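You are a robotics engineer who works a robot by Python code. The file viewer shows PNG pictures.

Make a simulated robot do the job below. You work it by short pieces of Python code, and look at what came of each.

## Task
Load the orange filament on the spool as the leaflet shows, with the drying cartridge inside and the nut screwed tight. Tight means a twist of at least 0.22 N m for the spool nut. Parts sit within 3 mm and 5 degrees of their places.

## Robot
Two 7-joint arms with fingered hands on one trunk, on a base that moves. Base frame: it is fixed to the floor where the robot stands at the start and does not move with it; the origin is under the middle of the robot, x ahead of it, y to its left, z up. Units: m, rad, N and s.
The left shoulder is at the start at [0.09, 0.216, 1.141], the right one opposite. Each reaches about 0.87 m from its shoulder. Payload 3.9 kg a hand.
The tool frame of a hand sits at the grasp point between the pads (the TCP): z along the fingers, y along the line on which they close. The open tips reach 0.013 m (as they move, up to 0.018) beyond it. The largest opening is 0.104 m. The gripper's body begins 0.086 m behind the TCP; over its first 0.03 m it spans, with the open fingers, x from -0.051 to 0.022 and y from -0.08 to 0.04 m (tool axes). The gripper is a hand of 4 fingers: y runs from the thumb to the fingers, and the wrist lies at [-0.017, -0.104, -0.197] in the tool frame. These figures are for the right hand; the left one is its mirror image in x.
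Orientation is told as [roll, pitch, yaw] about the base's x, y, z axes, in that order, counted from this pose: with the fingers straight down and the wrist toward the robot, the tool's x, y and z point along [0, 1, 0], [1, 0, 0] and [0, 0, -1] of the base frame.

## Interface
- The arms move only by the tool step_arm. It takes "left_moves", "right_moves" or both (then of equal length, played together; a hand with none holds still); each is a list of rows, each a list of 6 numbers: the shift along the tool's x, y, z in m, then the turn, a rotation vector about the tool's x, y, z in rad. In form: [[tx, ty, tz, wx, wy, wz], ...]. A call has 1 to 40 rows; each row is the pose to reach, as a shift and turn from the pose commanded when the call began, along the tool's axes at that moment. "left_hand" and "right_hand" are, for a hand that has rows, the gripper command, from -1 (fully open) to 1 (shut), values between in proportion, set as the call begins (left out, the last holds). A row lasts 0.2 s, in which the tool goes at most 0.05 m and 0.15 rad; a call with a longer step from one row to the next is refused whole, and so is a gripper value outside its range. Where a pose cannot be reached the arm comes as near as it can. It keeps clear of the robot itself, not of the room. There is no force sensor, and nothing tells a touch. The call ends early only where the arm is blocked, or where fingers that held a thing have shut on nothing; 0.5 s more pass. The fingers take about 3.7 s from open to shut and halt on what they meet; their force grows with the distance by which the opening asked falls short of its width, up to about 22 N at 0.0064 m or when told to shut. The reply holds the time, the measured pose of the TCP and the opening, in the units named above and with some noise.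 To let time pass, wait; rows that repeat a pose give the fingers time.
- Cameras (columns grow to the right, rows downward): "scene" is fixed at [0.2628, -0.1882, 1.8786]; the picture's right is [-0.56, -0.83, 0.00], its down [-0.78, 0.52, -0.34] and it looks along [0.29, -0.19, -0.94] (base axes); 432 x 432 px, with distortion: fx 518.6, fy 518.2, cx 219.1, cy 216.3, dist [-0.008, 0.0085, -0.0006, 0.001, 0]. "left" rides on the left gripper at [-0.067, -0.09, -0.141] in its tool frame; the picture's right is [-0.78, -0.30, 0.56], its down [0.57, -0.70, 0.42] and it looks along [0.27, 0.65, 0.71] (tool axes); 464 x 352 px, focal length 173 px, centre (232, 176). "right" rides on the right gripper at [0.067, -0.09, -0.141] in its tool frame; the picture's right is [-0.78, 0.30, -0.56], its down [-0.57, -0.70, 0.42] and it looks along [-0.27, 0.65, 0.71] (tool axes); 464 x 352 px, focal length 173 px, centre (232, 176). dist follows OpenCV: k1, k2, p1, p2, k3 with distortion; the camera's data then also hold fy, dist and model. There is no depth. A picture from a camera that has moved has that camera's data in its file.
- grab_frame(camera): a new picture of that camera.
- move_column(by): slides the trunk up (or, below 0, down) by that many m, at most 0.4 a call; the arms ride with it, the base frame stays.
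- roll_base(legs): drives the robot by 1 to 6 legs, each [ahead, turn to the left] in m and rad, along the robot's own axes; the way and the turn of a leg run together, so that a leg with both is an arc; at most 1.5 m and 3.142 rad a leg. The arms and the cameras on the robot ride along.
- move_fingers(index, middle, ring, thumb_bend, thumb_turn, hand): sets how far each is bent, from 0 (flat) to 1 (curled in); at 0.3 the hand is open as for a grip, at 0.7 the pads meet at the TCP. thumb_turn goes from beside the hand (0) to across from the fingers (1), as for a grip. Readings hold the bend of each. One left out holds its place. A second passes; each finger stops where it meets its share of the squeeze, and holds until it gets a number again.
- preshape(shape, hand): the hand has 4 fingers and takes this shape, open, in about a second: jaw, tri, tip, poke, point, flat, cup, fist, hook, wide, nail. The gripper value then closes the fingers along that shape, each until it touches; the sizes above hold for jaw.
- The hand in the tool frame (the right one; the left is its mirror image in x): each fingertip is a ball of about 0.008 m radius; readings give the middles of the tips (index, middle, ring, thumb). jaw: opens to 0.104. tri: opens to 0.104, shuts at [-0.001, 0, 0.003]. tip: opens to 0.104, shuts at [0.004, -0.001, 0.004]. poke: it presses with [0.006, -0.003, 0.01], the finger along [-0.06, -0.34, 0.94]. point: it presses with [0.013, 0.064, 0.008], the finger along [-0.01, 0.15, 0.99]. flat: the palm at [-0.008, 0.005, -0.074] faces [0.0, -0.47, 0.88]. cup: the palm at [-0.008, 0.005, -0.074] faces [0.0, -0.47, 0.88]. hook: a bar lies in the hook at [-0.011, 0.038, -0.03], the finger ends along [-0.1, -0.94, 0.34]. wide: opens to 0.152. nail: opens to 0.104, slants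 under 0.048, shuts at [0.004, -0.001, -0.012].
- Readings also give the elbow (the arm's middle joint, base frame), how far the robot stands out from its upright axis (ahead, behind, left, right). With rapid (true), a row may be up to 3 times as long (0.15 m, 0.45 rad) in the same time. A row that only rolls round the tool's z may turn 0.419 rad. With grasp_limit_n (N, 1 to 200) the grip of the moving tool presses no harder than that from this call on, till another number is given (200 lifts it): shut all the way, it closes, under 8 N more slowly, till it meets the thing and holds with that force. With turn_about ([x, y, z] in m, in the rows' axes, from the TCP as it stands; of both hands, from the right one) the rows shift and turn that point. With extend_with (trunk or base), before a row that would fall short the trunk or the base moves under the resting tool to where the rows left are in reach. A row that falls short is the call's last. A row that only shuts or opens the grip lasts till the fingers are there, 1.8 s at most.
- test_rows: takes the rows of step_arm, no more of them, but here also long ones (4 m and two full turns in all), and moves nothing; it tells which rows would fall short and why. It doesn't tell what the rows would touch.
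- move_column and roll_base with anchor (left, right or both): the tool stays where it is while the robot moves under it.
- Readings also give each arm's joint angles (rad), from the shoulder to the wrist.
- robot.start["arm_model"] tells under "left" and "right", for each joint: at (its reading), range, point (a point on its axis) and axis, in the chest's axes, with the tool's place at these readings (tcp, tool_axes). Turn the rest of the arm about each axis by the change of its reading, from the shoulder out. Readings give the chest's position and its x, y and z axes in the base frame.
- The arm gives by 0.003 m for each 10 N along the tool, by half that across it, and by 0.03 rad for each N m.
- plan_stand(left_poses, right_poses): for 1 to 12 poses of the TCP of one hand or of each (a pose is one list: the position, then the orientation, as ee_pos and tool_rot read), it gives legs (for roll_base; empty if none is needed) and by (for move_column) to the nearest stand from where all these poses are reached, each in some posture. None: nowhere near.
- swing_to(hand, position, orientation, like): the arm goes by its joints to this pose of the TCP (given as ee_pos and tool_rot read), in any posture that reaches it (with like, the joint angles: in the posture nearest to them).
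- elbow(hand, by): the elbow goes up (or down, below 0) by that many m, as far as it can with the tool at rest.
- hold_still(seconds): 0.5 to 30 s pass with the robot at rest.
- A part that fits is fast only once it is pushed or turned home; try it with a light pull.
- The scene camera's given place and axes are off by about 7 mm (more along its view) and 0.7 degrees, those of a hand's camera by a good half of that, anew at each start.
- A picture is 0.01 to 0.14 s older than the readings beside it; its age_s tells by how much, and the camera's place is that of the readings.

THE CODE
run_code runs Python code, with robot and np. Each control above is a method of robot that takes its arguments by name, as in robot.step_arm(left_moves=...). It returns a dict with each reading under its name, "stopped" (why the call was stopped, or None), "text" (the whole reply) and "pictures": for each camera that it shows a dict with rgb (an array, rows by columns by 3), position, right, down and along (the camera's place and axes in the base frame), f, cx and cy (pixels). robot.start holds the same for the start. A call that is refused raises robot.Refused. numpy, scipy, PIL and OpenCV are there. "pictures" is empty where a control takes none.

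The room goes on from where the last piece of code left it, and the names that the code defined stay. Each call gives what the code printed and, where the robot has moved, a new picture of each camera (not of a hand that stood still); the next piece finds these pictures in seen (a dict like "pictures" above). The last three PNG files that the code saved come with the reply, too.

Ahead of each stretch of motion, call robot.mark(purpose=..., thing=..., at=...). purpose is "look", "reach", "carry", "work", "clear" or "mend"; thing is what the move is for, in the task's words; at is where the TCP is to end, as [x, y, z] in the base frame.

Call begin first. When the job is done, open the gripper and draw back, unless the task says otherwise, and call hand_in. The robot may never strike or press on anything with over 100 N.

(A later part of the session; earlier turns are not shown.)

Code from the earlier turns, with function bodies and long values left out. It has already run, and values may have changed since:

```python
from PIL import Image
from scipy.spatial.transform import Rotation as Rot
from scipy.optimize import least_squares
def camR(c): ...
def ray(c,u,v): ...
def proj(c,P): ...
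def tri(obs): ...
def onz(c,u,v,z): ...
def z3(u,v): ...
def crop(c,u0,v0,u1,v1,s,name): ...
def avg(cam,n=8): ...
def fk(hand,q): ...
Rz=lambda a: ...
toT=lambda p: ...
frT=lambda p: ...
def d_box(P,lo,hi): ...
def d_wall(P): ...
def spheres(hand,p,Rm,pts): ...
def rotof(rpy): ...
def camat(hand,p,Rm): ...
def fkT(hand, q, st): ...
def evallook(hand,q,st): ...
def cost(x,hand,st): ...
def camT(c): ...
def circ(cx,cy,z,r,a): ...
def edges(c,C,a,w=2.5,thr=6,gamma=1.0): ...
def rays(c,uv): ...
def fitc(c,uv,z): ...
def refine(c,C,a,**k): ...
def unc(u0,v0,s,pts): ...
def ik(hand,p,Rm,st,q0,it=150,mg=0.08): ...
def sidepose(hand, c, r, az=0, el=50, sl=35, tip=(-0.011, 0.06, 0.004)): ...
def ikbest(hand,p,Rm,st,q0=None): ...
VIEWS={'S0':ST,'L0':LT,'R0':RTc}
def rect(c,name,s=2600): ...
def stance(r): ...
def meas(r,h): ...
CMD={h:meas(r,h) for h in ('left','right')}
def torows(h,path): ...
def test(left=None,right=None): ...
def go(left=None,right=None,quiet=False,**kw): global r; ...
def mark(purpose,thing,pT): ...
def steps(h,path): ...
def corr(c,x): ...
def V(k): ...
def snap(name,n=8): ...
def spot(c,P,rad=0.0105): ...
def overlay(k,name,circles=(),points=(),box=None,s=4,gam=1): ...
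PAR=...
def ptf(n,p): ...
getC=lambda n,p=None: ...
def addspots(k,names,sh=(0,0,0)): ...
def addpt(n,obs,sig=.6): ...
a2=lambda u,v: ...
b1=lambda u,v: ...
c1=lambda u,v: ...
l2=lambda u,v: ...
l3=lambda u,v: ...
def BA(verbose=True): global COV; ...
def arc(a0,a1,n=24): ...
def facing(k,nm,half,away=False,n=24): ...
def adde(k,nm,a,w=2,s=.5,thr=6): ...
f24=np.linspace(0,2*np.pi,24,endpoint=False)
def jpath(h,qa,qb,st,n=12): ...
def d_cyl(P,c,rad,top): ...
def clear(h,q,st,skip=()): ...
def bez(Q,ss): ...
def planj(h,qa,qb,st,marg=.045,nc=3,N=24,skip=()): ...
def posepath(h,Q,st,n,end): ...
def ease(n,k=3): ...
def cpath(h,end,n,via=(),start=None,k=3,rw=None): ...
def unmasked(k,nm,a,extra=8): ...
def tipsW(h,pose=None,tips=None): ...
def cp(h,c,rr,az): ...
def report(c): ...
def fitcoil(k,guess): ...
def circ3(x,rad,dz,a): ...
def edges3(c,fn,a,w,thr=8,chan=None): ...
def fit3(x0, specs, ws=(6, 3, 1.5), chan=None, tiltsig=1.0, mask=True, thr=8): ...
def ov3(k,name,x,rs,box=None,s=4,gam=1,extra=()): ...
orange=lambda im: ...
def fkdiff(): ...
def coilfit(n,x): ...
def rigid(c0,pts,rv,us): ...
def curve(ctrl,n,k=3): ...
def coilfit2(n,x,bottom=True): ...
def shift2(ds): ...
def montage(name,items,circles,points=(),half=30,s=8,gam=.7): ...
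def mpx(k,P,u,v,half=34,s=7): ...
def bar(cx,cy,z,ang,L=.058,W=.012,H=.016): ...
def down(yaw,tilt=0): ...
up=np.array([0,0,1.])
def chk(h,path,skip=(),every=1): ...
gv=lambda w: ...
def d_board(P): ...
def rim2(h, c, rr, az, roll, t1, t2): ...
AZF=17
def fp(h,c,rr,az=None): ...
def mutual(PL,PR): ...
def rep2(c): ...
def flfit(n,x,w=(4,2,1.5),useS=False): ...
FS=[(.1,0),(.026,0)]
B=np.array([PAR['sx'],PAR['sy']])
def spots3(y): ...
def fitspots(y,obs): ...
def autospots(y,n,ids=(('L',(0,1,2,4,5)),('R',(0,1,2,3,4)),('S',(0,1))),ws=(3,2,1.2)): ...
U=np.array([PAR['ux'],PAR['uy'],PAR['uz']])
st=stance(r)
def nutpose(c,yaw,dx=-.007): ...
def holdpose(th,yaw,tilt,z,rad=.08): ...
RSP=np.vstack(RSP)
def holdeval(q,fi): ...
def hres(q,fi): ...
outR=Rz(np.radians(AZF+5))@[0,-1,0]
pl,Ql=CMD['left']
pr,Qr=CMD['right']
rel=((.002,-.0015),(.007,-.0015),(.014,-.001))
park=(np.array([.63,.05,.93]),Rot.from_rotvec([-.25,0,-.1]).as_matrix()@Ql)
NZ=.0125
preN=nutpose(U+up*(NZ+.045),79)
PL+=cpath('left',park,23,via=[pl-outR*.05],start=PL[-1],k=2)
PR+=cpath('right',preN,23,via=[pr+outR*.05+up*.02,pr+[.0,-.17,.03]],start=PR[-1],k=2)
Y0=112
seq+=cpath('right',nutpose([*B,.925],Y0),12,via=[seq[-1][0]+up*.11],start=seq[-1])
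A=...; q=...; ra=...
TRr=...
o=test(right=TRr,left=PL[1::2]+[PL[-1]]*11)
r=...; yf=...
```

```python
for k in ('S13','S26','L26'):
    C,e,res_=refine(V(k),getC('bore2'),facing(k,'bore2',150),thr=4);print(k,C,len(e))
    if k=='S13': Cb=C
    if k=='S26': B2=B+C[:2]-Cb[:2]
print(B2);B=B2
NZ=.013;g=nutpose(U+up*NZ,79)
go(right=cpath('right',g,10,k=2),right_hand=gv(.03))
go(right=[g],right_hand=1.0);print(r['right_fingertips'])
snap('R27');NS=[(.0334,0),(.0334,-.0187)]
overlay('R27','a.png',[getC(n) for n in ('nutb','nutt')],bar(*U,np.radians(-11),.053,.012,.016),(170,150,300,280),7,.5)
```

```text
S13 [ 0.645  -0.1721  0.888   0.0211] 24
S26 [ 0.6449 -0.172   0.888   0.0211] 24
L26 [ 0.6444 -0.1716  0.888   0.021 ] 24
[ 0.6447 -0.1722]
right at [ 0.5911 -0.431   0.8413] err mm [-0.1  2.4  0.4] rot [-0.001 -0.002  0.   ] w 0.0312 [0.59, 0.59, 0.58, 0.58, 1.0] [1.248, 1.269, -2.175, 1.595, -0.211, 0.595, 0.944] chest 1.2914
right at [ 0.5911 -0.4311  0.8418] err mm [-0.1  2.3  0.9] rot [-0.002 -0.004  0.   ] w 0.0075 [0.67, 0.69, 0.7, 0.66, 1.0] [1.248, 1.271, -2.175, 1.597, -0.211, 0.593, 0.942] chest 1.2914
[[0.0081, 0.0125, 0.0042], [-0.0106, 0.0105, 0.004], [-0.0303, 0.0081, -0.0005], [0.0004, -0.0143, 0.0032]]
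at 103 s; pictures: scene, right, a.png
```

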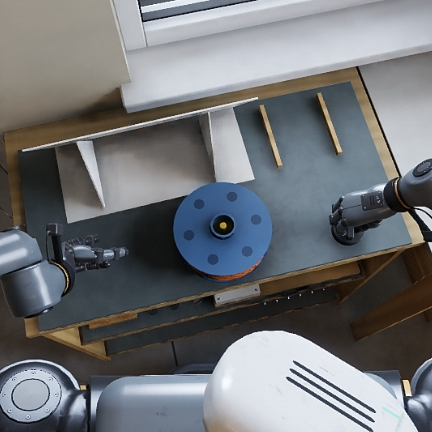

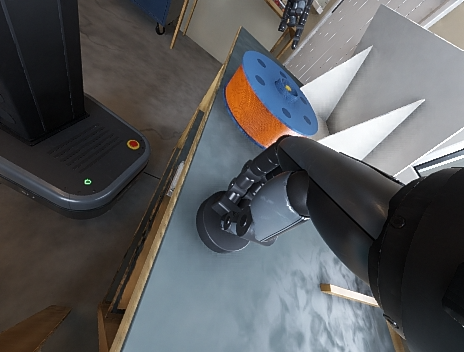

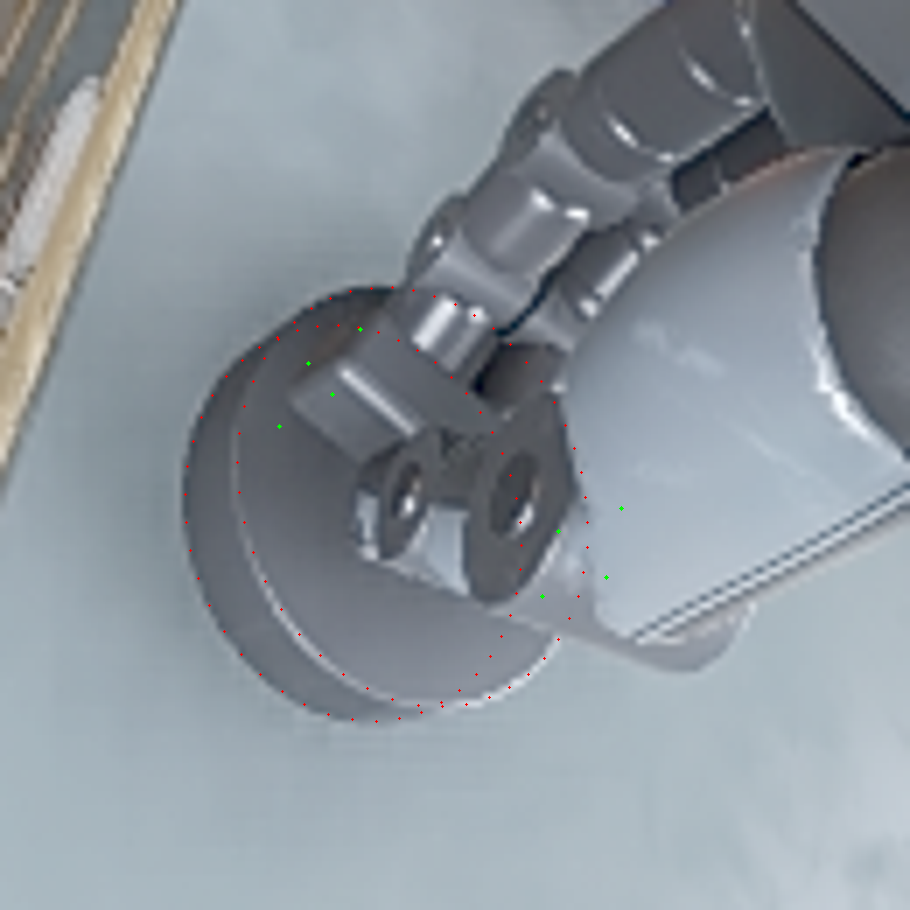

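```python
over=nutpose([*B,.888+.005+.0187+NZ],Y0);over=(over[0]-[0,.0015,0],over[1])
mark('carry','spool nut',over[0]);p=CMD['right'][0]
PR=cpath('right',over,16,via=[p+up*.09,np.array([.61,-.33,.945]),over[0]+up*.02],k=4)
print([(round(float(np.hypot(*(a[0][:2]-B))),3),round(float(a[0][2]-.0317),3)) for a in PR])
go(right=PR);print(r['right_fingertips'])
def nutfit(n,x,ws=(4,2,1.5),tiltsig=.01):
    for k in 'LRS': snap(k+n,6)
    sp=[('L'+n,.0334,-.0187,80,False),('R'+n,.0334,-.0187,80,False),('L'+n,.0334,0,70,True),('R'+n,.0334,0,100,True)]
    return fit3(x,sp,ws=ws,thr=6,tiltsig=tiltsig)
xn=nutfit('28',[*B,.9117,0,0]);print(xn[:2]-B)
def nutview(n,x,name='a.png',ang=None):
    pts_=[circ3(x,a,b,f24) for a,b in NS]+([bar(*x[:3],np.radians(ang),.053,.012,.016)] if ang is not None else [])
    montage(name,[(k+n,x[:3]) for k in 'LRS'],[getC('neck2')],np.vstack(pts_),half=44,s=6,gam=.5)
nutview('28',xn)
```

```text
[(0.266, 0.815), (0.265, 0.827), (0.259, 0.844), (0.245, 0.863), (0.226, 0.878), (0.204, 0.888), (0.181, 0.895), (0.157, 0.9), (0.134, 0.903), (0.11, 0.906), (0.086, 0.906), (0.062, 0.906), (0.038, 0.904), (0.021, 0.902), (0.01, 0.898), (0.008, 0.893)]
right at [ 0.6388 -0.1743  0.9257] err mm [0.7 1.6 1. ] rot [ 0.    -0.006 -0.001] w 0.0072 [0.67, 0.69, 0.71, 0.66, 1.0] [1.569, 0.721, -2.087, 1.546, -0.431, 0.74, 1.278] chest 1.2909
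[[0.0081, 0.0125, 0.0042], [-0.0106, 0.0105, 0.004], [-0.0302, 0.0052, -0.0002], [0.0004, -0.0143, 0.0032]]
fit [ 0.6436 -0.1746  0.9076] tilt deg [0. 0.] med px 0.35 n [20, 21, 13, 12]
[-0.0011 -0.0024]
at 107 s; pictures: scene, right, a.png
```

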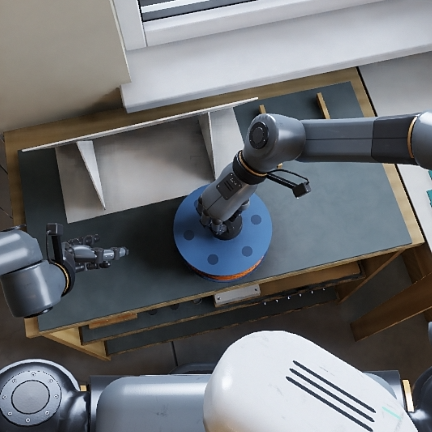

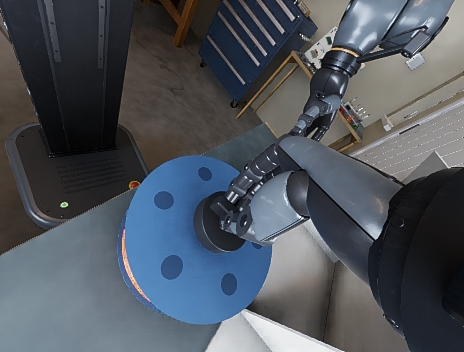

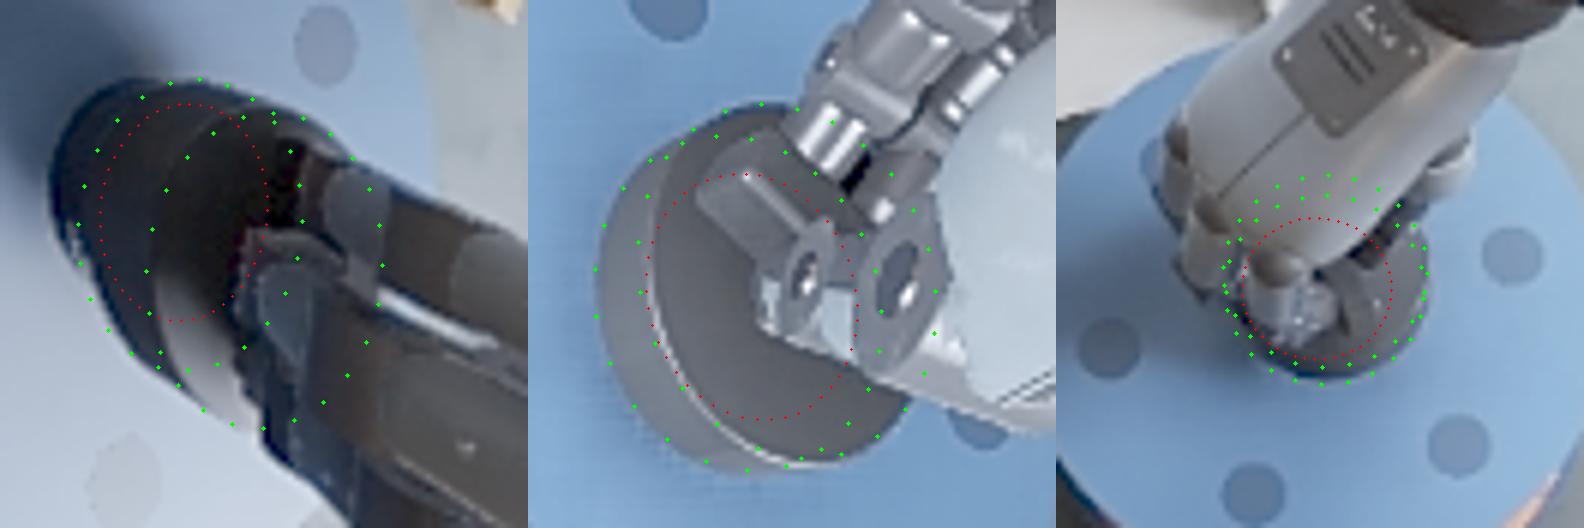

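```python
PAR.update(gx=yf[0],gy=yf[1],gz=yf[2],ga=yf[5])
addspots('S26','g0 g1 g2 g3 g4 g5');addspots('L26','g0 g1 g2 g3 g4 g5');addspots('L28','g0 g1 g2 g3 g4');addspots('R28','g3 g4 g5 g0');adde('L26','bore2',f24,1.5)
BA(False);B=np.array([PAR['sx'],PAR['sy']])
n='28'
sp=[('R'+n,.0334,-.0187,85,False),('R'+n,.0334,0,100,True),('S'+n,.0334,-.0187,70,False)]
for x0 in ([*B,.9117,0,0],[B[0],B[1]-.002,.911,0,0]):
    xn=fit3(x0,sp,ws=(3,2,1.5),thr=6,tiltsig=.2)
nutview('28',xn)
ims=[]
for k in ('R27','R28'):
    c=VIEWS[k];ims.append(np.array(Image.fromarray((255*(c['rgb']/255)**.45).astype(np.uint8)).crop((188,180,268,262)).resize((720,738),Image.BICUBIC)))
Image.fromarray(np.hstack(ims)).save('b.png')
ov3('L28','c.png',xn,NS,(315,250,405,340),10,.35,[getC('neck2')])
```

```text
bx=0.6451(0.2) by=-0.1736(0.2) bz=0.8138(0.5) ba=-0.5139(1.5) sr=0.0701(0.1) fx=0.8543(0.3) fy=-0.4018(0.2) fz=0.8300(0.4) fa=-0.5147(1.2) R=0.1001(0.1) zt=0.8091(0.5) fh=0.0260(0.1) nz=0.8879(0.4) rb=0.0210(0.1) cx=0.6403(0.3) cy=0.1043(0.3) cz=0.8674(0.6) cri=0.0404(0.1) cro=0.0951(0.2) hr=0.0400(0.1) hz=0.8726(0.5) nr=0.0250(1000.0) kx=0.6961(0.3) ky=-0.3121(0.2) kz=0.8653(0.5) kr=0.0198(0.1) kz2=0.8813(0.5) kr2=0.0068(0.1) ux=0.5978(0.3) uy=-0.4351(0.3) uz=0.8279(0.6) ur=0.0334(0.1) sx=0.6446(0.3) sy=-0.1722(0.3) gx=0.6439(0.2) gy=-0.1704(0.2) gz=0.8763(0.4) ga=-0.5102(1.5)
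{'S': array([ 0.0023,  0.0006,  0.0088,  0.0019, -0.0013,  0.0023]), 'L': array([ 0.0027,  0.0035,  0.0024,  0.009 , -0.0046, -0.0019]), 'R': array([-0.0016,  0.0006, -0.0061, -0.0101,  0.0021,  0.0018])}
{'S1': 0.21, 'R0': 0.26, 'R1': 0.23, 'R2': 0.26, 'L1': 0.26, 'L2': 0.3, 'L0': 0.32, 'L3': 0.48, 'R4': 0.24, 'L4': 0.41, 'R9': 0.29, 'L9': 0.06, 'R5': 0.56, 'R7': 0.31, 'R12': 0.3, 'R11': 0.07, 'L11': 0.05, 'L12': 0.33, 'R13': 0.51, 'L13': 0.1, 'L20': 0.35, 'R20': 0.1, 'S26': 0.09, 'L26': 0.09, 'L28': 0.07, 'R28': 0.08, 'S13': 0.12}
[]
fit [ 0.6444 -0.1766  0.9109] tilt deg [5.7 5.3] med px 0.2 n [22, 15, 28]
fit [ 0.6443 -0.1766  0.9109] tilt deg [5.8 5.2] med px 0.2 n [22, 15, 28]
at 107 s; pictures: a.png, b.png, c.png
```

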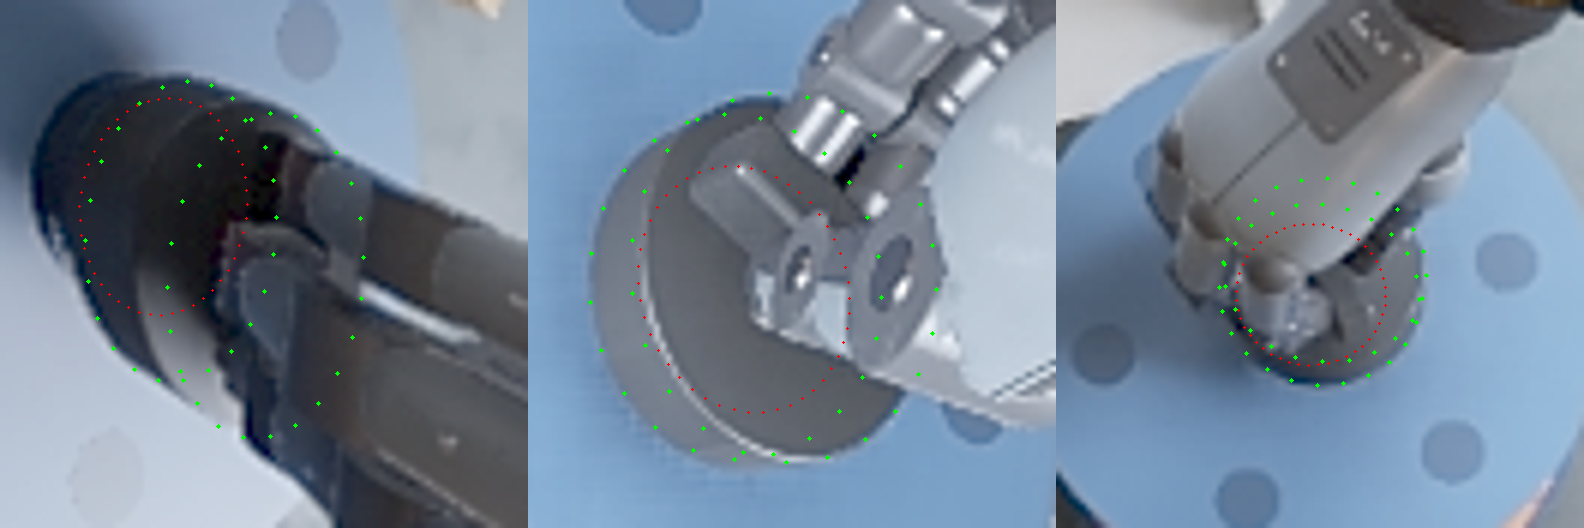

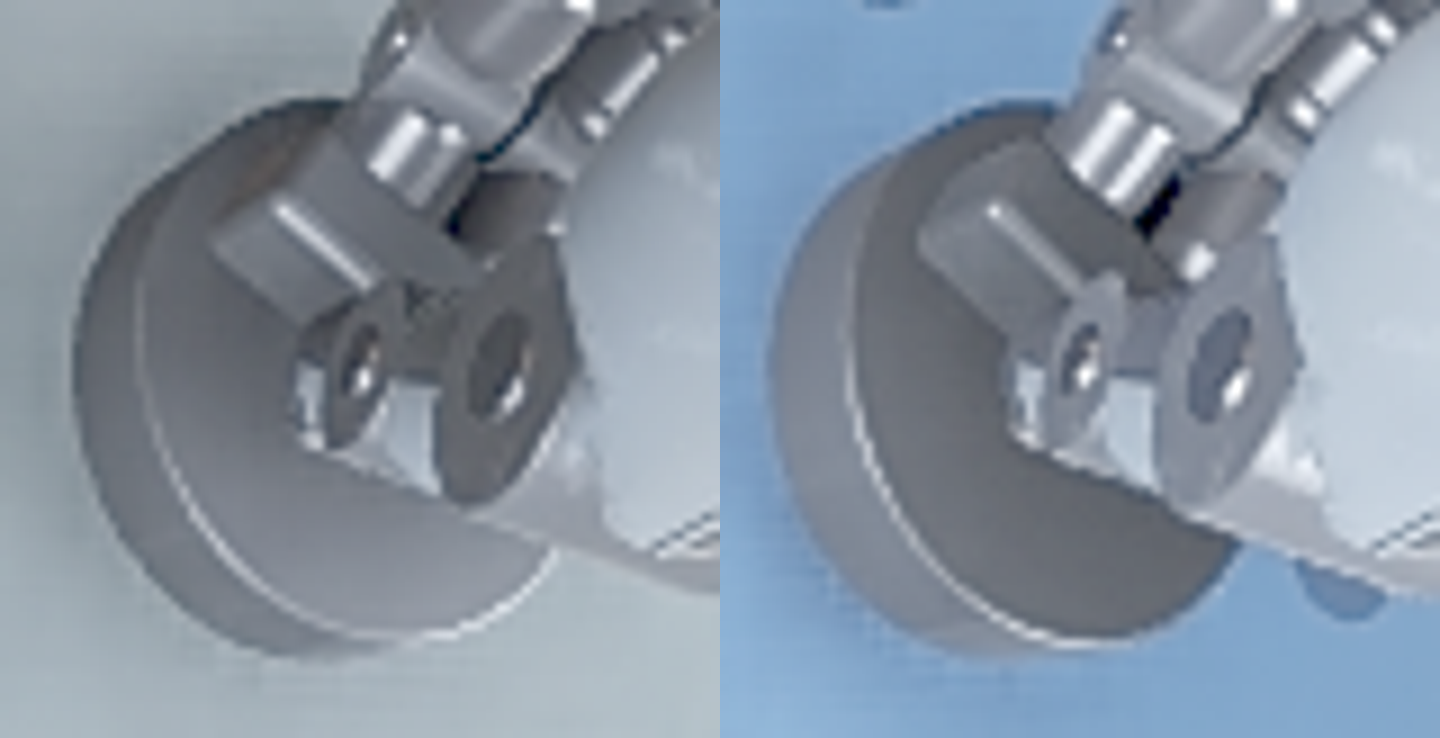

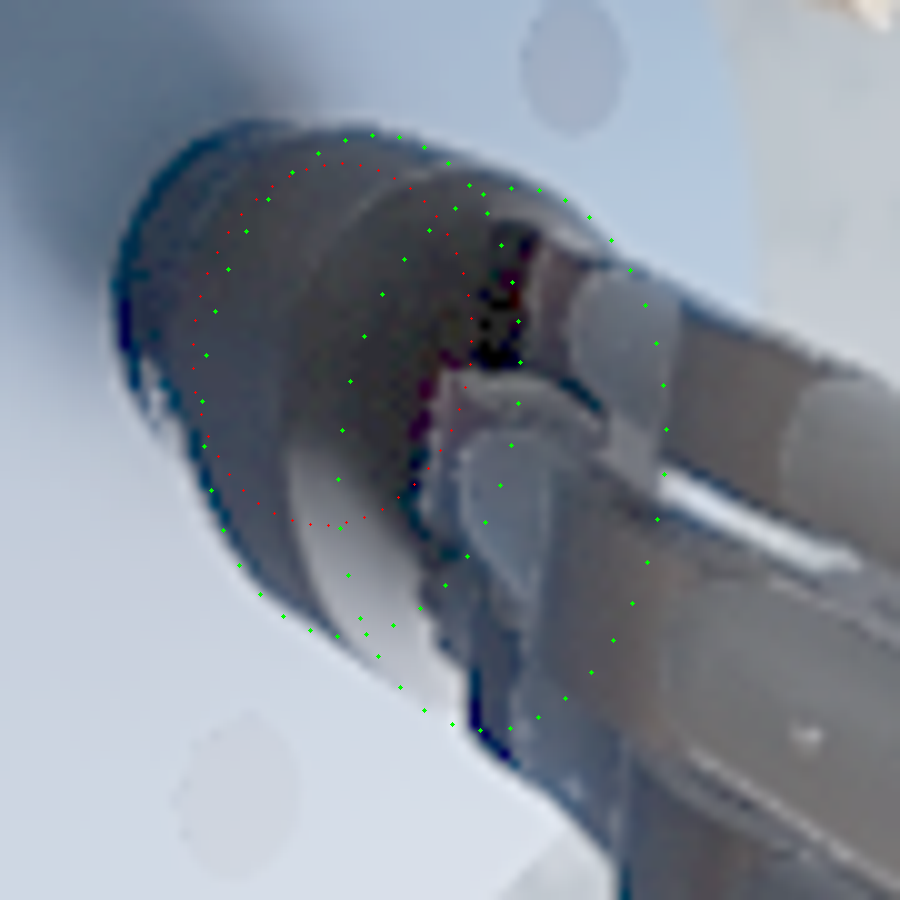

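```python
def fitman(x0,D,tiltsig=1.):
    aa=np.linspace(0,2*np.pi,361)
    def f(x):
        out=[]
        for k,rad,dz,e in D:
            uv=proj(V(k),circ3(x,rad,dz,aa));i=np.linalg.norm(uv[None,:-1]-e[:,None],axis=2).argmin(1);tg=uv[i+1]-uv[i];tg/=np.linalg.norm(tg,axis=1)[:,None];out.append(((e-uv[i])*np.c_[tg[:,1],-tg[:,0]]).sum(1))
        return np.concatenate(out+[x[3:]/tiltsig])
    o=least_squares(f,x0,loss='soft_l1',f_scale=.4,x_scale=[.001]*3+[.01]*2);sd=np.sqrt(np.diag(np.linalg.inv(o.jac.T@o.jac)))*.3
    print(o.x[:3],np.degrees(o.x[3:]).round(1),'sd',(sd[:3]*1e3).round(1),np.degrees(sd[3:]).round(1),'res',o.fun.round(1));return o.x
eS=edges3(V('S28'),lambda a:circ3(xn,.0334,-.0187,a),arc(130,260,14),2)[:,1:3]
RTOP=unc(188,180,9,[(u-720,v) for u,v in [(848,380),(865,455),(905,530),(975,605),(1060,643),(1120,648),(1190,615),(1238,555),(850,270),(875,180),(930,135),(1000,103)]])
RBOT=unc(188,180,9,[(u-720,v) for u,v in [(768,370),(790,480),(840,565),(910,630),(980,660),(785,280),(830,205)]])
D=[('L28',.033,0,unc(315,250,10,[(286,470),(283,400),(290,330),(315,255),(370,197),(440,168),(303,570),(335,630)])),('R28',.033,0,RTOP),('R28',.0334,-.0187,RBOT),('S28',.0334,-.0187,eS)]
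xn=fitman(np.r_[B,.911,0,0],D);print(xn[:2]-B,circ3(xn,0,-.0187,np.zeros(1))[0]-[*B,.888])
m=meas(r,'right');print('in tool',m[1].T@(xn[:3]-m[0]),np.degrees(m[1].T@[*xn[3:],0]))
nutview('28',xn)
```

```text
[ 0.6451 -0.1747  0.9074] [-1.7  2.8] sd [0.1 0.1 0.1] [0.4 0.6] res [ 0.6  0.5 -0.1 -0.8 -0.5 -0.  -0.3 -0.7  0.1 -0.1  0.  -0.3 -0.6 -1.2 -0.9 -0.4 -0.2 -1.6 -0.7 -1.1  0.   0.6  0.9  0.5 -0.3 -0.  -0.2 -0.   0.4
 -0.   0.2  0.1 -0.   0.1 -0.1 -0.3 -0.4 -0.5 -0.5  1.6  0.5 -0.   0. ]
[ 0.0005 -0.0025] [-0.0005 -0.003   0.0008]
in tool [-0.0055 -0.0027  0.0183] [ 0.549   3.2376 -0.0098]
at 107 s; pictures: a.png
```

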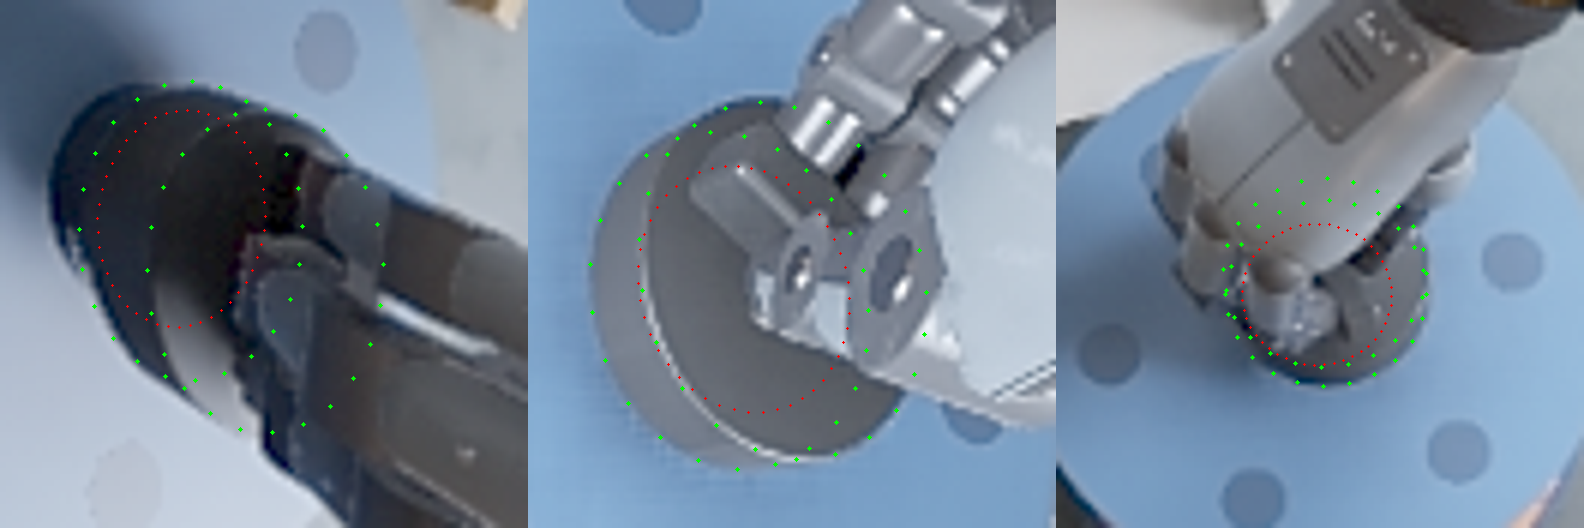

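```python
D[0]=('L28',.0334,-.0187,D[0][3])
xn=fitman(np.r_[B,.912,.1,.05],D);print(xn[:2]-B,circ3(xn,0,-.0187,np.zeros(1))[0]-[*B,.888])
print('in tool',m[1].T@(xn[:3]-m[0]),np.degrees(m[1].T@[*xn[3:],0]))
nutview('28',xn);ov3('L28','c.png',xn,NS,(315,250,405,340),10,.35,[getC('neck2')])
```

```text
[ 0.6437 -0.1791  0.9188] [7.  6.4] sd [0.2 0.2 0.3] [1.  1.2] res [ 2.   1.3  0.4 -0.3  0.1 -0.4  2.1  2.3  0.3  0.5  0.9  0.7  0.2 -0.4  0.3  1.7 -0.3 -1.5  0.1  1.4 -0.8 -0.6 -0.6 -1.4 -2.3 -0.2  0.8 -2.1 -1.7
 -1.9 -1.4 -1.2 -1.  -0.5 -0.3 -0.   0.2  0.3  0.5  2.7  1.6  0.1  0.1]
[-0.001  -0.0069] [-0.0031 -0.0046  0.0124]
in tool [-0.0027 -0.0063  0.0069] [-8.8773  3.3627  0.0465]
at 107 s; pictures: a.png, c.png
```

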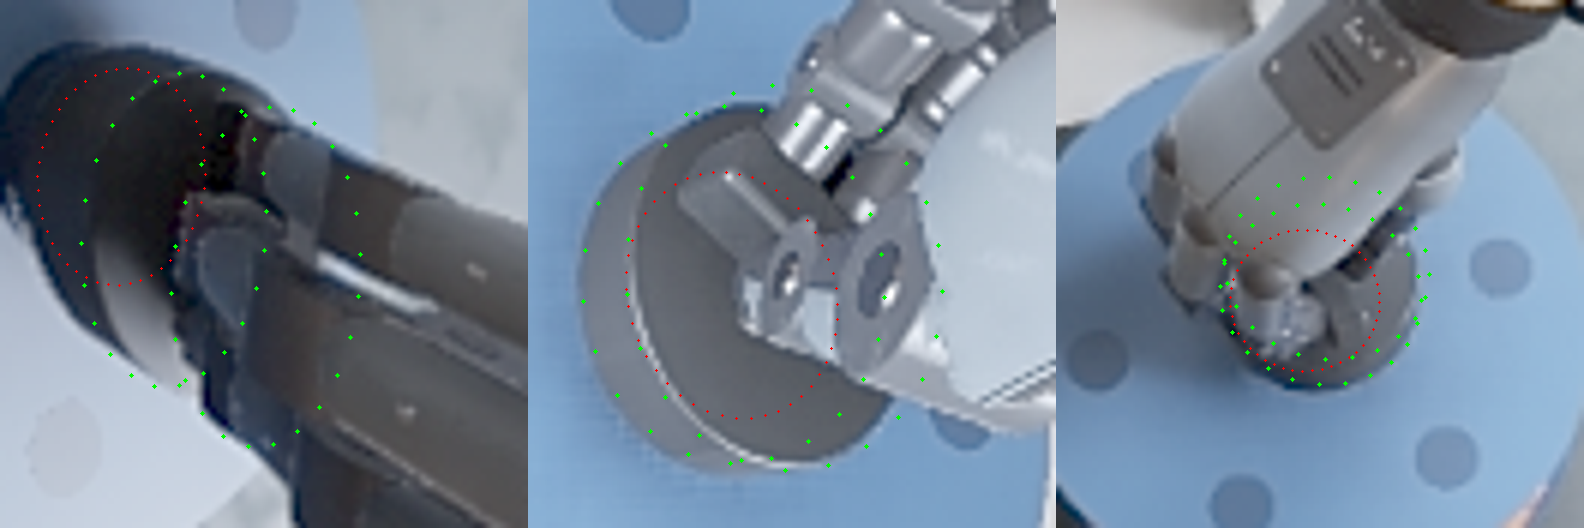

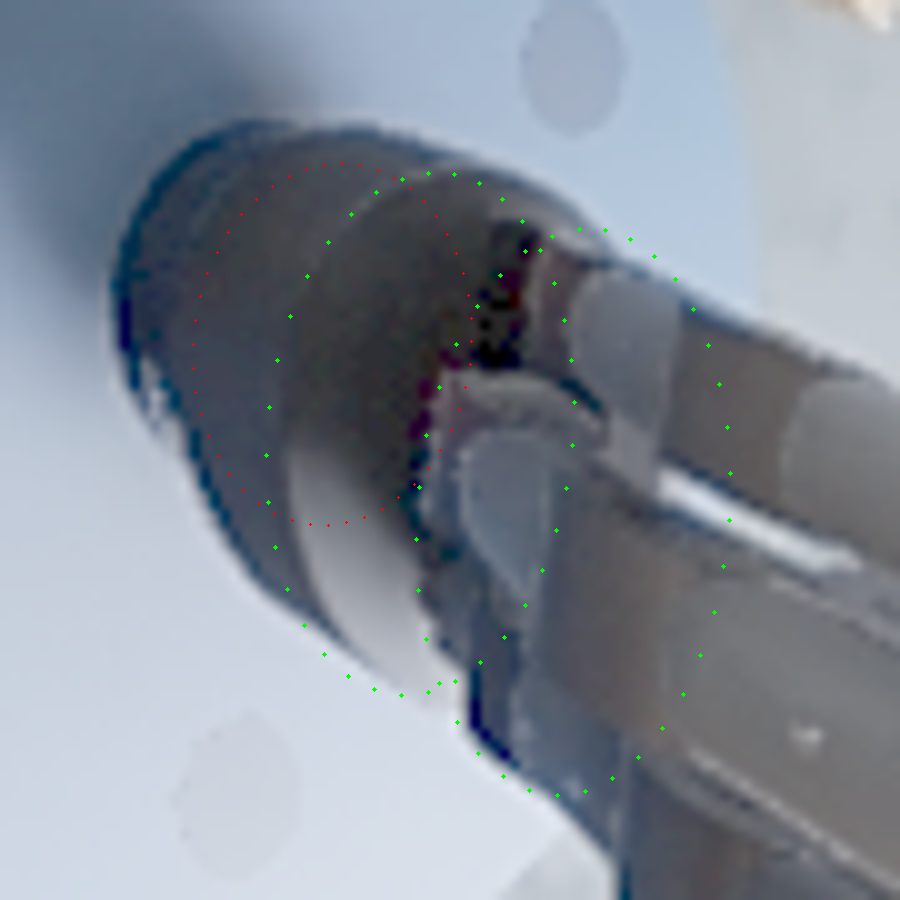

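```python
D[0]=('L28',.033,0,np.vstack([D[0][3],unc(315,250,10,[(560,198),(600,240),(430,702)])]))
D2=D[:3]+[('S28',.0334,-.0187,eS[:8]),('L28',.0334,-.0187,unc(315,250,10,[(185,460),(210,525),(255,585),(330,124)]))]
for x0 in (np.r_[B,.912,-.12,-.05],np.r_[B,.912,0,0],np.r_[B,.91,-.1,.05]):
    xn=fitman(x0,D2)
print(xn[:2]-B,circ3(xn,0,-.0187,np.zeros(1))[0]-[*B,.888]);print('in tool',m[1].T@(xn[:3]-m[0]),np.degrees(m[1].T@[*xn[3:],0]))
ov3('L28','a.png',xn,NS,(315,250,405,340),9,.35,[getC('neck2')]);ov3('R28','b.png',xn,NS,(188,180,268,262),10,.45);ov3('S28','c.png',xn,NS,(195,192,255,252),13,.45)
```

```text
[ 0.645  -0.175   0.9078] [-2.4  3.4] sd [0.1 0.2 0.2] [0.6 0.6] res [ 0.4  0.3 -0.3 -1.  -0.6 -0.2 -0.5 -0.8  0.1  0.4 -0.7 -0.1 -0.2 -0.1 -0.3 -0.6 -1.2 -1.  -0.6 -0.3 -1.6 -0.6 -1.   0.2  0.7  1.1  0.6 -0.2  0.2
  0.  -0.1  0.3 -0.1  0.2  0.1  0.   0.1 -0.   0.7  0.3 -0.2  0.4 -0.   0.1]
[ 0.645  -0.175   0.9078] [-2.4  3.4] sd [0.1 0.  0.2] [0.4 0.6] res [ 0.4  0.3 -0.3 -0.9 -0.6 -0.2 -0.5 -0.8  0.1  0.4 -0.7 -0.1 -0.2 -0.1 -0.3 -0.6 -1.2 -1.  -0.6 -0.3 -1.6 -0.6 -1.   0.2  0.7  1.1  0.6 -0.2  0.2
  0.  -0.1  0.3 -0.1  0.2  0.1  0.   0.1 -0.   0.7  0.3 -0.2  0.4 -0.   0.1]
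[ 0.645  -0.175   0.9078] [-2.4  3.4] sd [0.1 0.2 0.2] [0.6 0.6] res [ 0.4  0.3 -0.3 -1.  -0.6 -0.2 -0.5 -0.8  0.1  0.4 -0.7 -0.1 -0.2 -0.1 -0.3 -0.6 -1.2 -1.  -0.6 -0.3 -1.6 -0.6 -1.   0.2  0.7  1.1  0.6 -0.2  0.2
  0.  -0.1  0.3 -0.1  0.2  0.1  0.   0.1 -0.   0.7  0.3 -0.2  0.4 -0.   0.1]
[ 0.0003 -0.0027] [-0.0008 -0.0035  0.0011]
in tool [-0.0053 -0.0029  0.018 ] [ 0.9388  4.0028 -0.0136]
at 107 s; pictures: a.png, b.png, c.png
```

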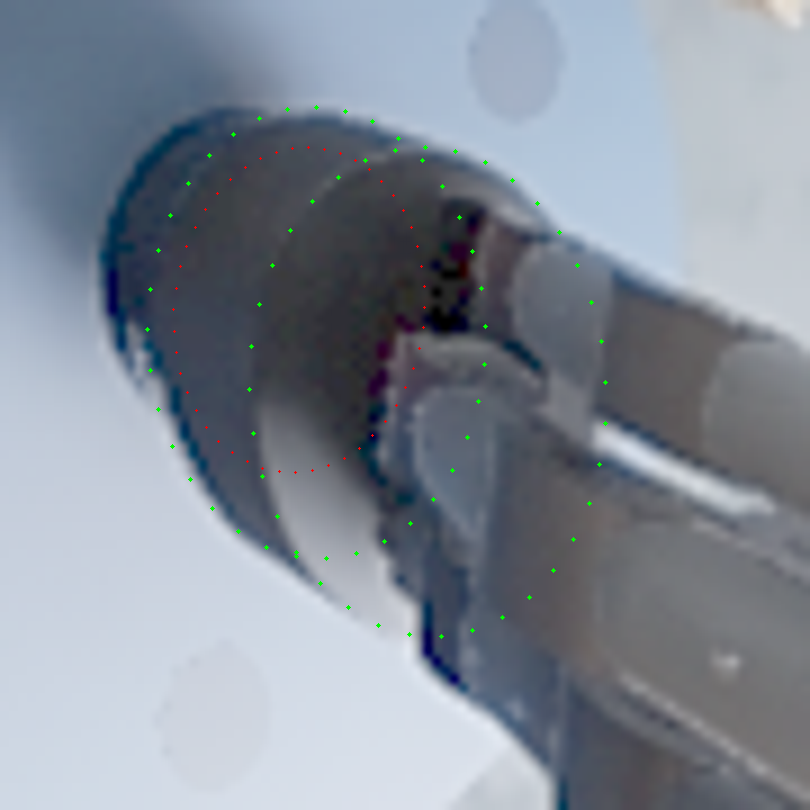

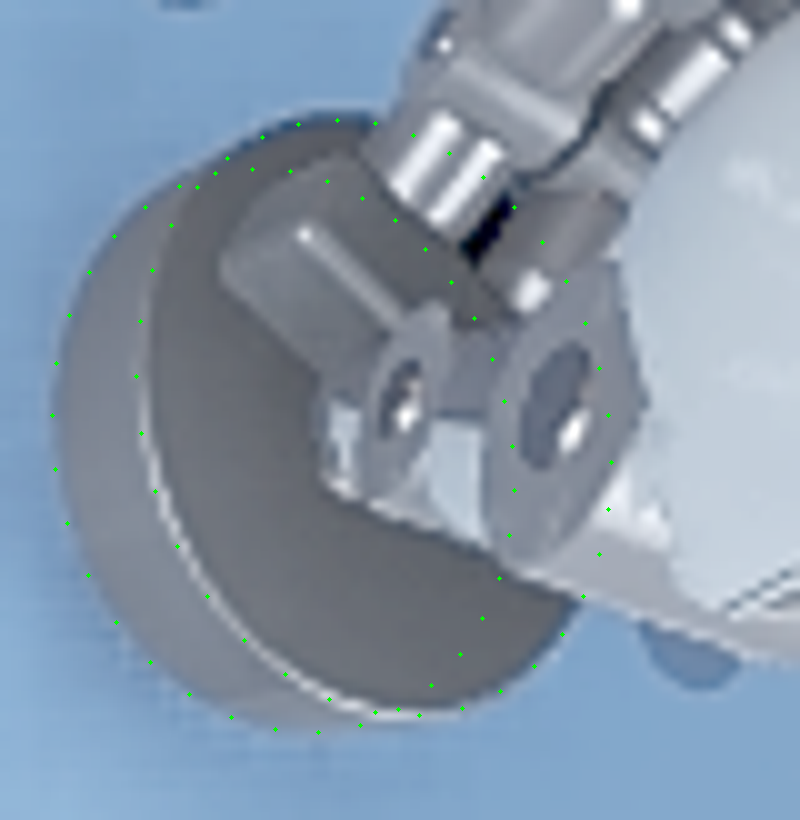

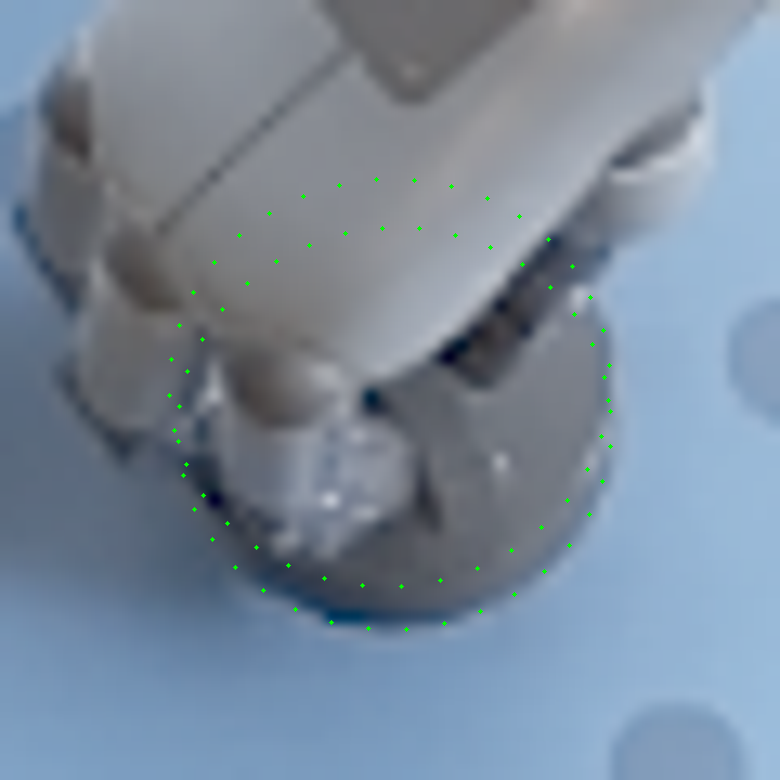

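```python
def fitfree(x0,D,free=True):
    def f(x):
        out=[]
        for k,top,e in D:
            c=V(k);n_=Rot.from_rotvec([x[3],x[4],0]).apply(up);o=x[:3]-n_*(0 if top else x[6]);Dr=rays(c,e);s=((o-c['position'])@n_)/(Dr@n_);Pp=c['position']+Dr*s[:,None]-o
            out.append((np.linalg.norm(Pp,axis=1)-x[5])/.001)
        return np.concatenate(out+[(x[5:]-[.0334,.0187])/(.001 if free else 1e-5)])
    o=least_squares(f,np.r_[x0,.0334,.0187],x_scale=[.001]*3+[.01]*2+[.001]*2);print(o.x[:3],np.degrees(o.x[3:5]).round(1),o.x[5:],'rms mm',np.sqrt(np.mean(o.fun**2)).round(2));return o.x
T27=unc(188,180,9,[(135,300),(150,410),(200,530),(290,612),(400,640),(480,622),(555,555),(160,200),(230,130),(320,98)]);B27=unc(188,180,9,[(72,370),(95,480),(150,575),(230,640),(320,660),(95,260),(150,185)])
print('bench',U);fitfree(np.r_[U,0,0],[('R27',1,T27),('R27',0,B27)],False);fitfree(np.r_[U,0,0],[('R27',1,T27),('R27',0,B27)])
DR=[('R28',1,RTOP),('R28',0,RBOT)];DL=[('L28',1,D[0][3]),('L28',0,D2[4][3])];DS=[('S28',0,eS[:8])]
print('R only');fitfree(xn,DR,False);print('L only');fitfree(xn,DL,False);print('RS');fitfree(xn,DR+DS,False);print('LS');fitfree(xn,DL+DS,False)
print('all');fitfree(xn,DR+DL+DS,False);xa=fitfree(xn,DR+DL+DS)
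```

```text
bench [ 0.598  -0.4351  0.8279]
[ 0.5969 -0.4359  0.8295] [ 0.6 -1.3] [0.0334 0.0187] rms mm 0.28
[ 0.5971 -0.4357  0.829 ] [ 0.4 -1.1] [0.0335 0.0185] rms mm 0.27
R only
[ 0.6445 -0.1758  0.9106] [-1.2  2.9] [0.0334 0.0187] rms mm 0.4
L only
[ 0.6449 -0.1768  0.9068] [-3.6  5. ] [0.0334 0.0187] rms mm 0.49
RS
[ 0.6446 -0.1752  0.9094] [-1.2  2.8] [0.0334 0.0187] rms mm 0.39
LS
[ 0.6449 -0.175   0.9084] [-3.8  5. ] [0.0334 0.0187] rms mm 0.47
all
[ 0.6449 -0.1749  0.9082] [-2.8  3.8] [0.0334 0.0187] rms mm 0.54
[ 0.6448 -0.175   0.9082] [-2.7  4.3] [0.0336 0.0177] rms mm 0.48
at 107 s; pictures: none, as the robot has not moved
```

```python
xn=np.array([.6448,-.175,.9085,*np.radians([-2.8,4.0])]);cb=circ3(xn,0,-.0187,np.zeros(1))[0]
tg=[np.r_[(cb[:2]+B)/2,.8905],np.r_[B,.8905],np.r_[B,.889],np.r_[B,.887],np.r_[B,.885]]
PR=rigid(cb,tg,[-xn[3],-xn[4],0],[.5,1,1,1,1])['right']
go(right=PR);print(r['right_fingertips'])
def nutfit(n,x,ws=(2.5,1.5,1.2),tiltsig=.2,new=True,S=True):
    if new:
        for k in 'LRS': snap(k+n,6)
    sp=[('R'+n,.0334,-.0187,80,False),('L'+n,.033,0,100,False),('R'+n,.0334,0,100,True)]+([('S'+n,.0334,-.0187,50,False)] if S else [])
    x=fit3(x,sp,ws=ws,thr=2,tiltsig=tiltsig);print('off',(x[:2]-B)*1e3,'gap to disc mm',(x[2]-.0187-PAR['gz'])*1e3);return x
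xn=nutfit('29',[*B,.904,0,0]);nutview('29',xn)
ims=[]
for k in ('R28','R29'):
    c=VIEWS[k];ims.append(np.array(Image.fromarray((255*(c['rgb']/255)**.45).astype(np.uint8)).crop((188,180,268,262)).resize((640,656),Image.BICUBIC)))
Image.fromarray(np.hstack(ims)).save('b.png')
```

```text
right at [ 0.6359 -0.1727  0.9199] err mm [-1.   1.3  0.6] rot [ 0.002 -0.    -0.001] w 0.0071 [0.67, 0.69, 0.71, 0.66, 1.0] [1.518, 0.766, -2.058, 1.595, -0.45, 0.663, 1.211] chest 1.2909
[[0.0081, 0.0125, 0.0042], [-0.0106, 0.0105, 0.004], [-0.0302, 0.0052, -0.0002], [0.0004, -0.0143, 0.0032]]
fit [ 0.645  -0.1725  0.9001] tilt deg [1.6 0.6] med px 0.08 n [22, 33, 13, 20]
off [ 0.352  -0.2304] gap to disc mm 5.126868826203723
at 108 s; pictures: scene, right, a.png, b.png
```

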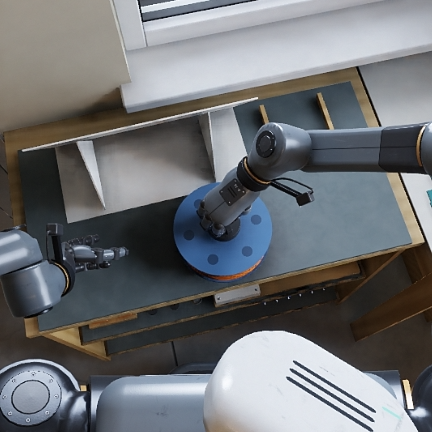

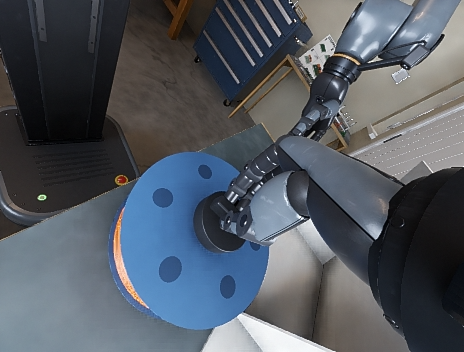

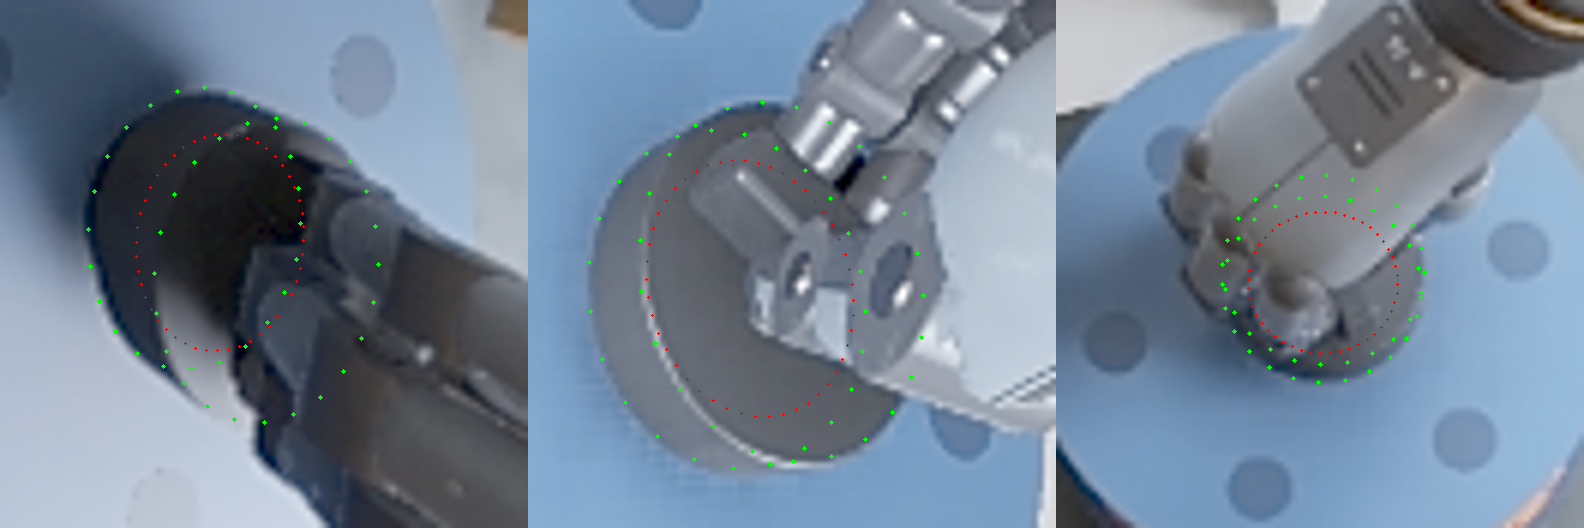

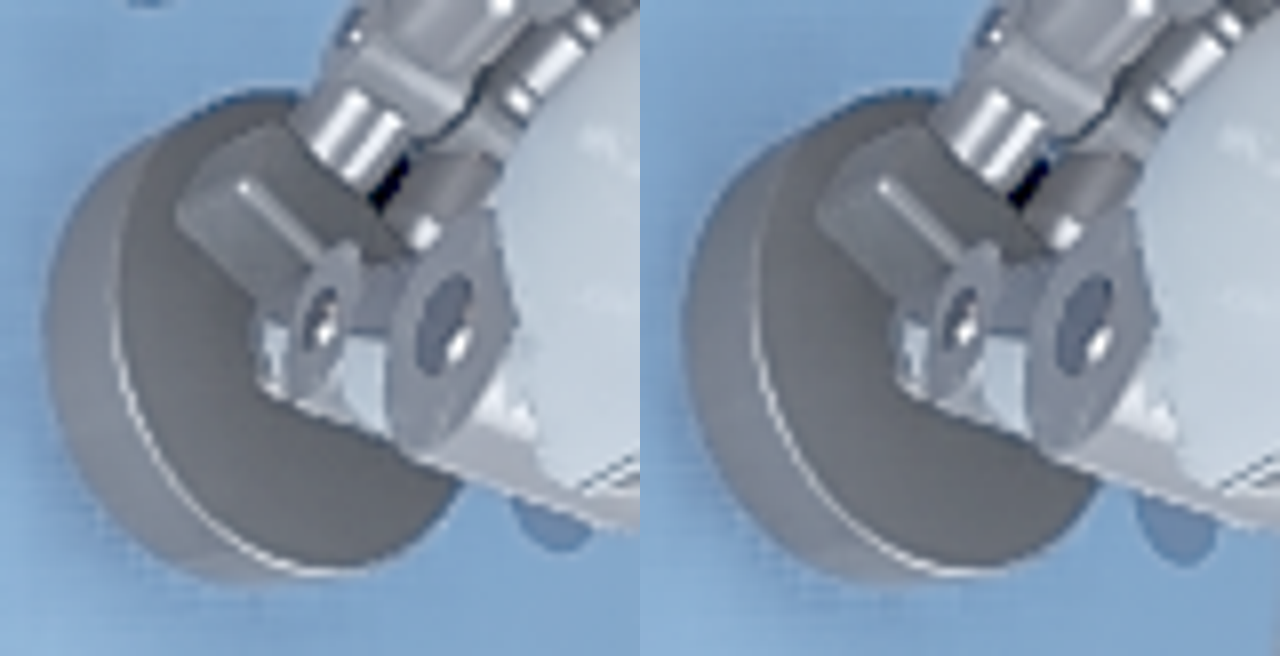

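```python
mark('work','spool nut',CMD['right'][0]-up*.003)
p,Q=CMD['right'];go(right=[(p-up*z,Q) for z in (.0015,.003)]);print(r['right_fingertips'])
def cmpR(ks,name='b.png'):
    Image.fromarray(np.hstack([np.array(Image.fromarray((255*(VIEWS[k]['rgb']/255)**.45).astype(np.uint8)).crop((188,180,268,262) if k[0]=='R' else (312,245,392,327)).resize((560,574),Image.BICUBIC)) for k in ks])).save(name)
def nutfit(n,x,ws=(2.5,1.5,1.2),tiltsig=.1,new=True,S=True):
    if new:
        for k in 'LRS': snap(k+n,6)
    sp=[('R'+n,.0334,-.0187,80,False),('L'+n,.0334,-.0187,80,False),('R'+n,.0334,0,100,True)]+([('S'+n,.0334,-.0187,50,False)] if S else [])
    x=fit3(x,sp,ws=ws,thr=4,tiltsig=tiltsig);print('off',(x[:2]-B)*1e3,'gap to disc mm',(x[2]-.0187-PAR['gz'])*1e3);return x
nutfit('29',xn,new=False)
xn=nutfit('30',xn);nutview('30',xn);cmpR(['R29','R30']);cmpR(['L29','L30'],'c.png')
```

```text
right at [ 0.6365 -0.1729  0.9194] err mm [-0.3  1.   3.1] rot [ 0.003 -0.006 -0.002] w 0.0068 [0.67, 0.69, 0.71, 0.66, 1.0] [1.515, 0.766, -2.058, 1.595, -0.452, 0.658, 1.21] chest 1.291
[[0.0081, 0.0125, 0.0042], [-0.0106, 0.0105, 0.004], [-0.0299, 0.0063, -0.0013], [0.0004, -0.0143, 0.0032]]
fit [ 0.645  -0.1727  0.9006] tilt deg [0.9 1.2] med px 0.14 n [22, 31, 15, 20]
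off [ 0.3121 -0.496 ] gap to disc mm 5.662657491691925
fit [ 0.6442 -0.1723  0.9001] tilt deg [-3.3 -0.4] med px 0.23 n [21, 31, 12, 20]
off [-0.4197 -0.0556] gap to disc mm 5.070803455572204
at 109 s; pictures: scene, a.png, b.png, c.png
```

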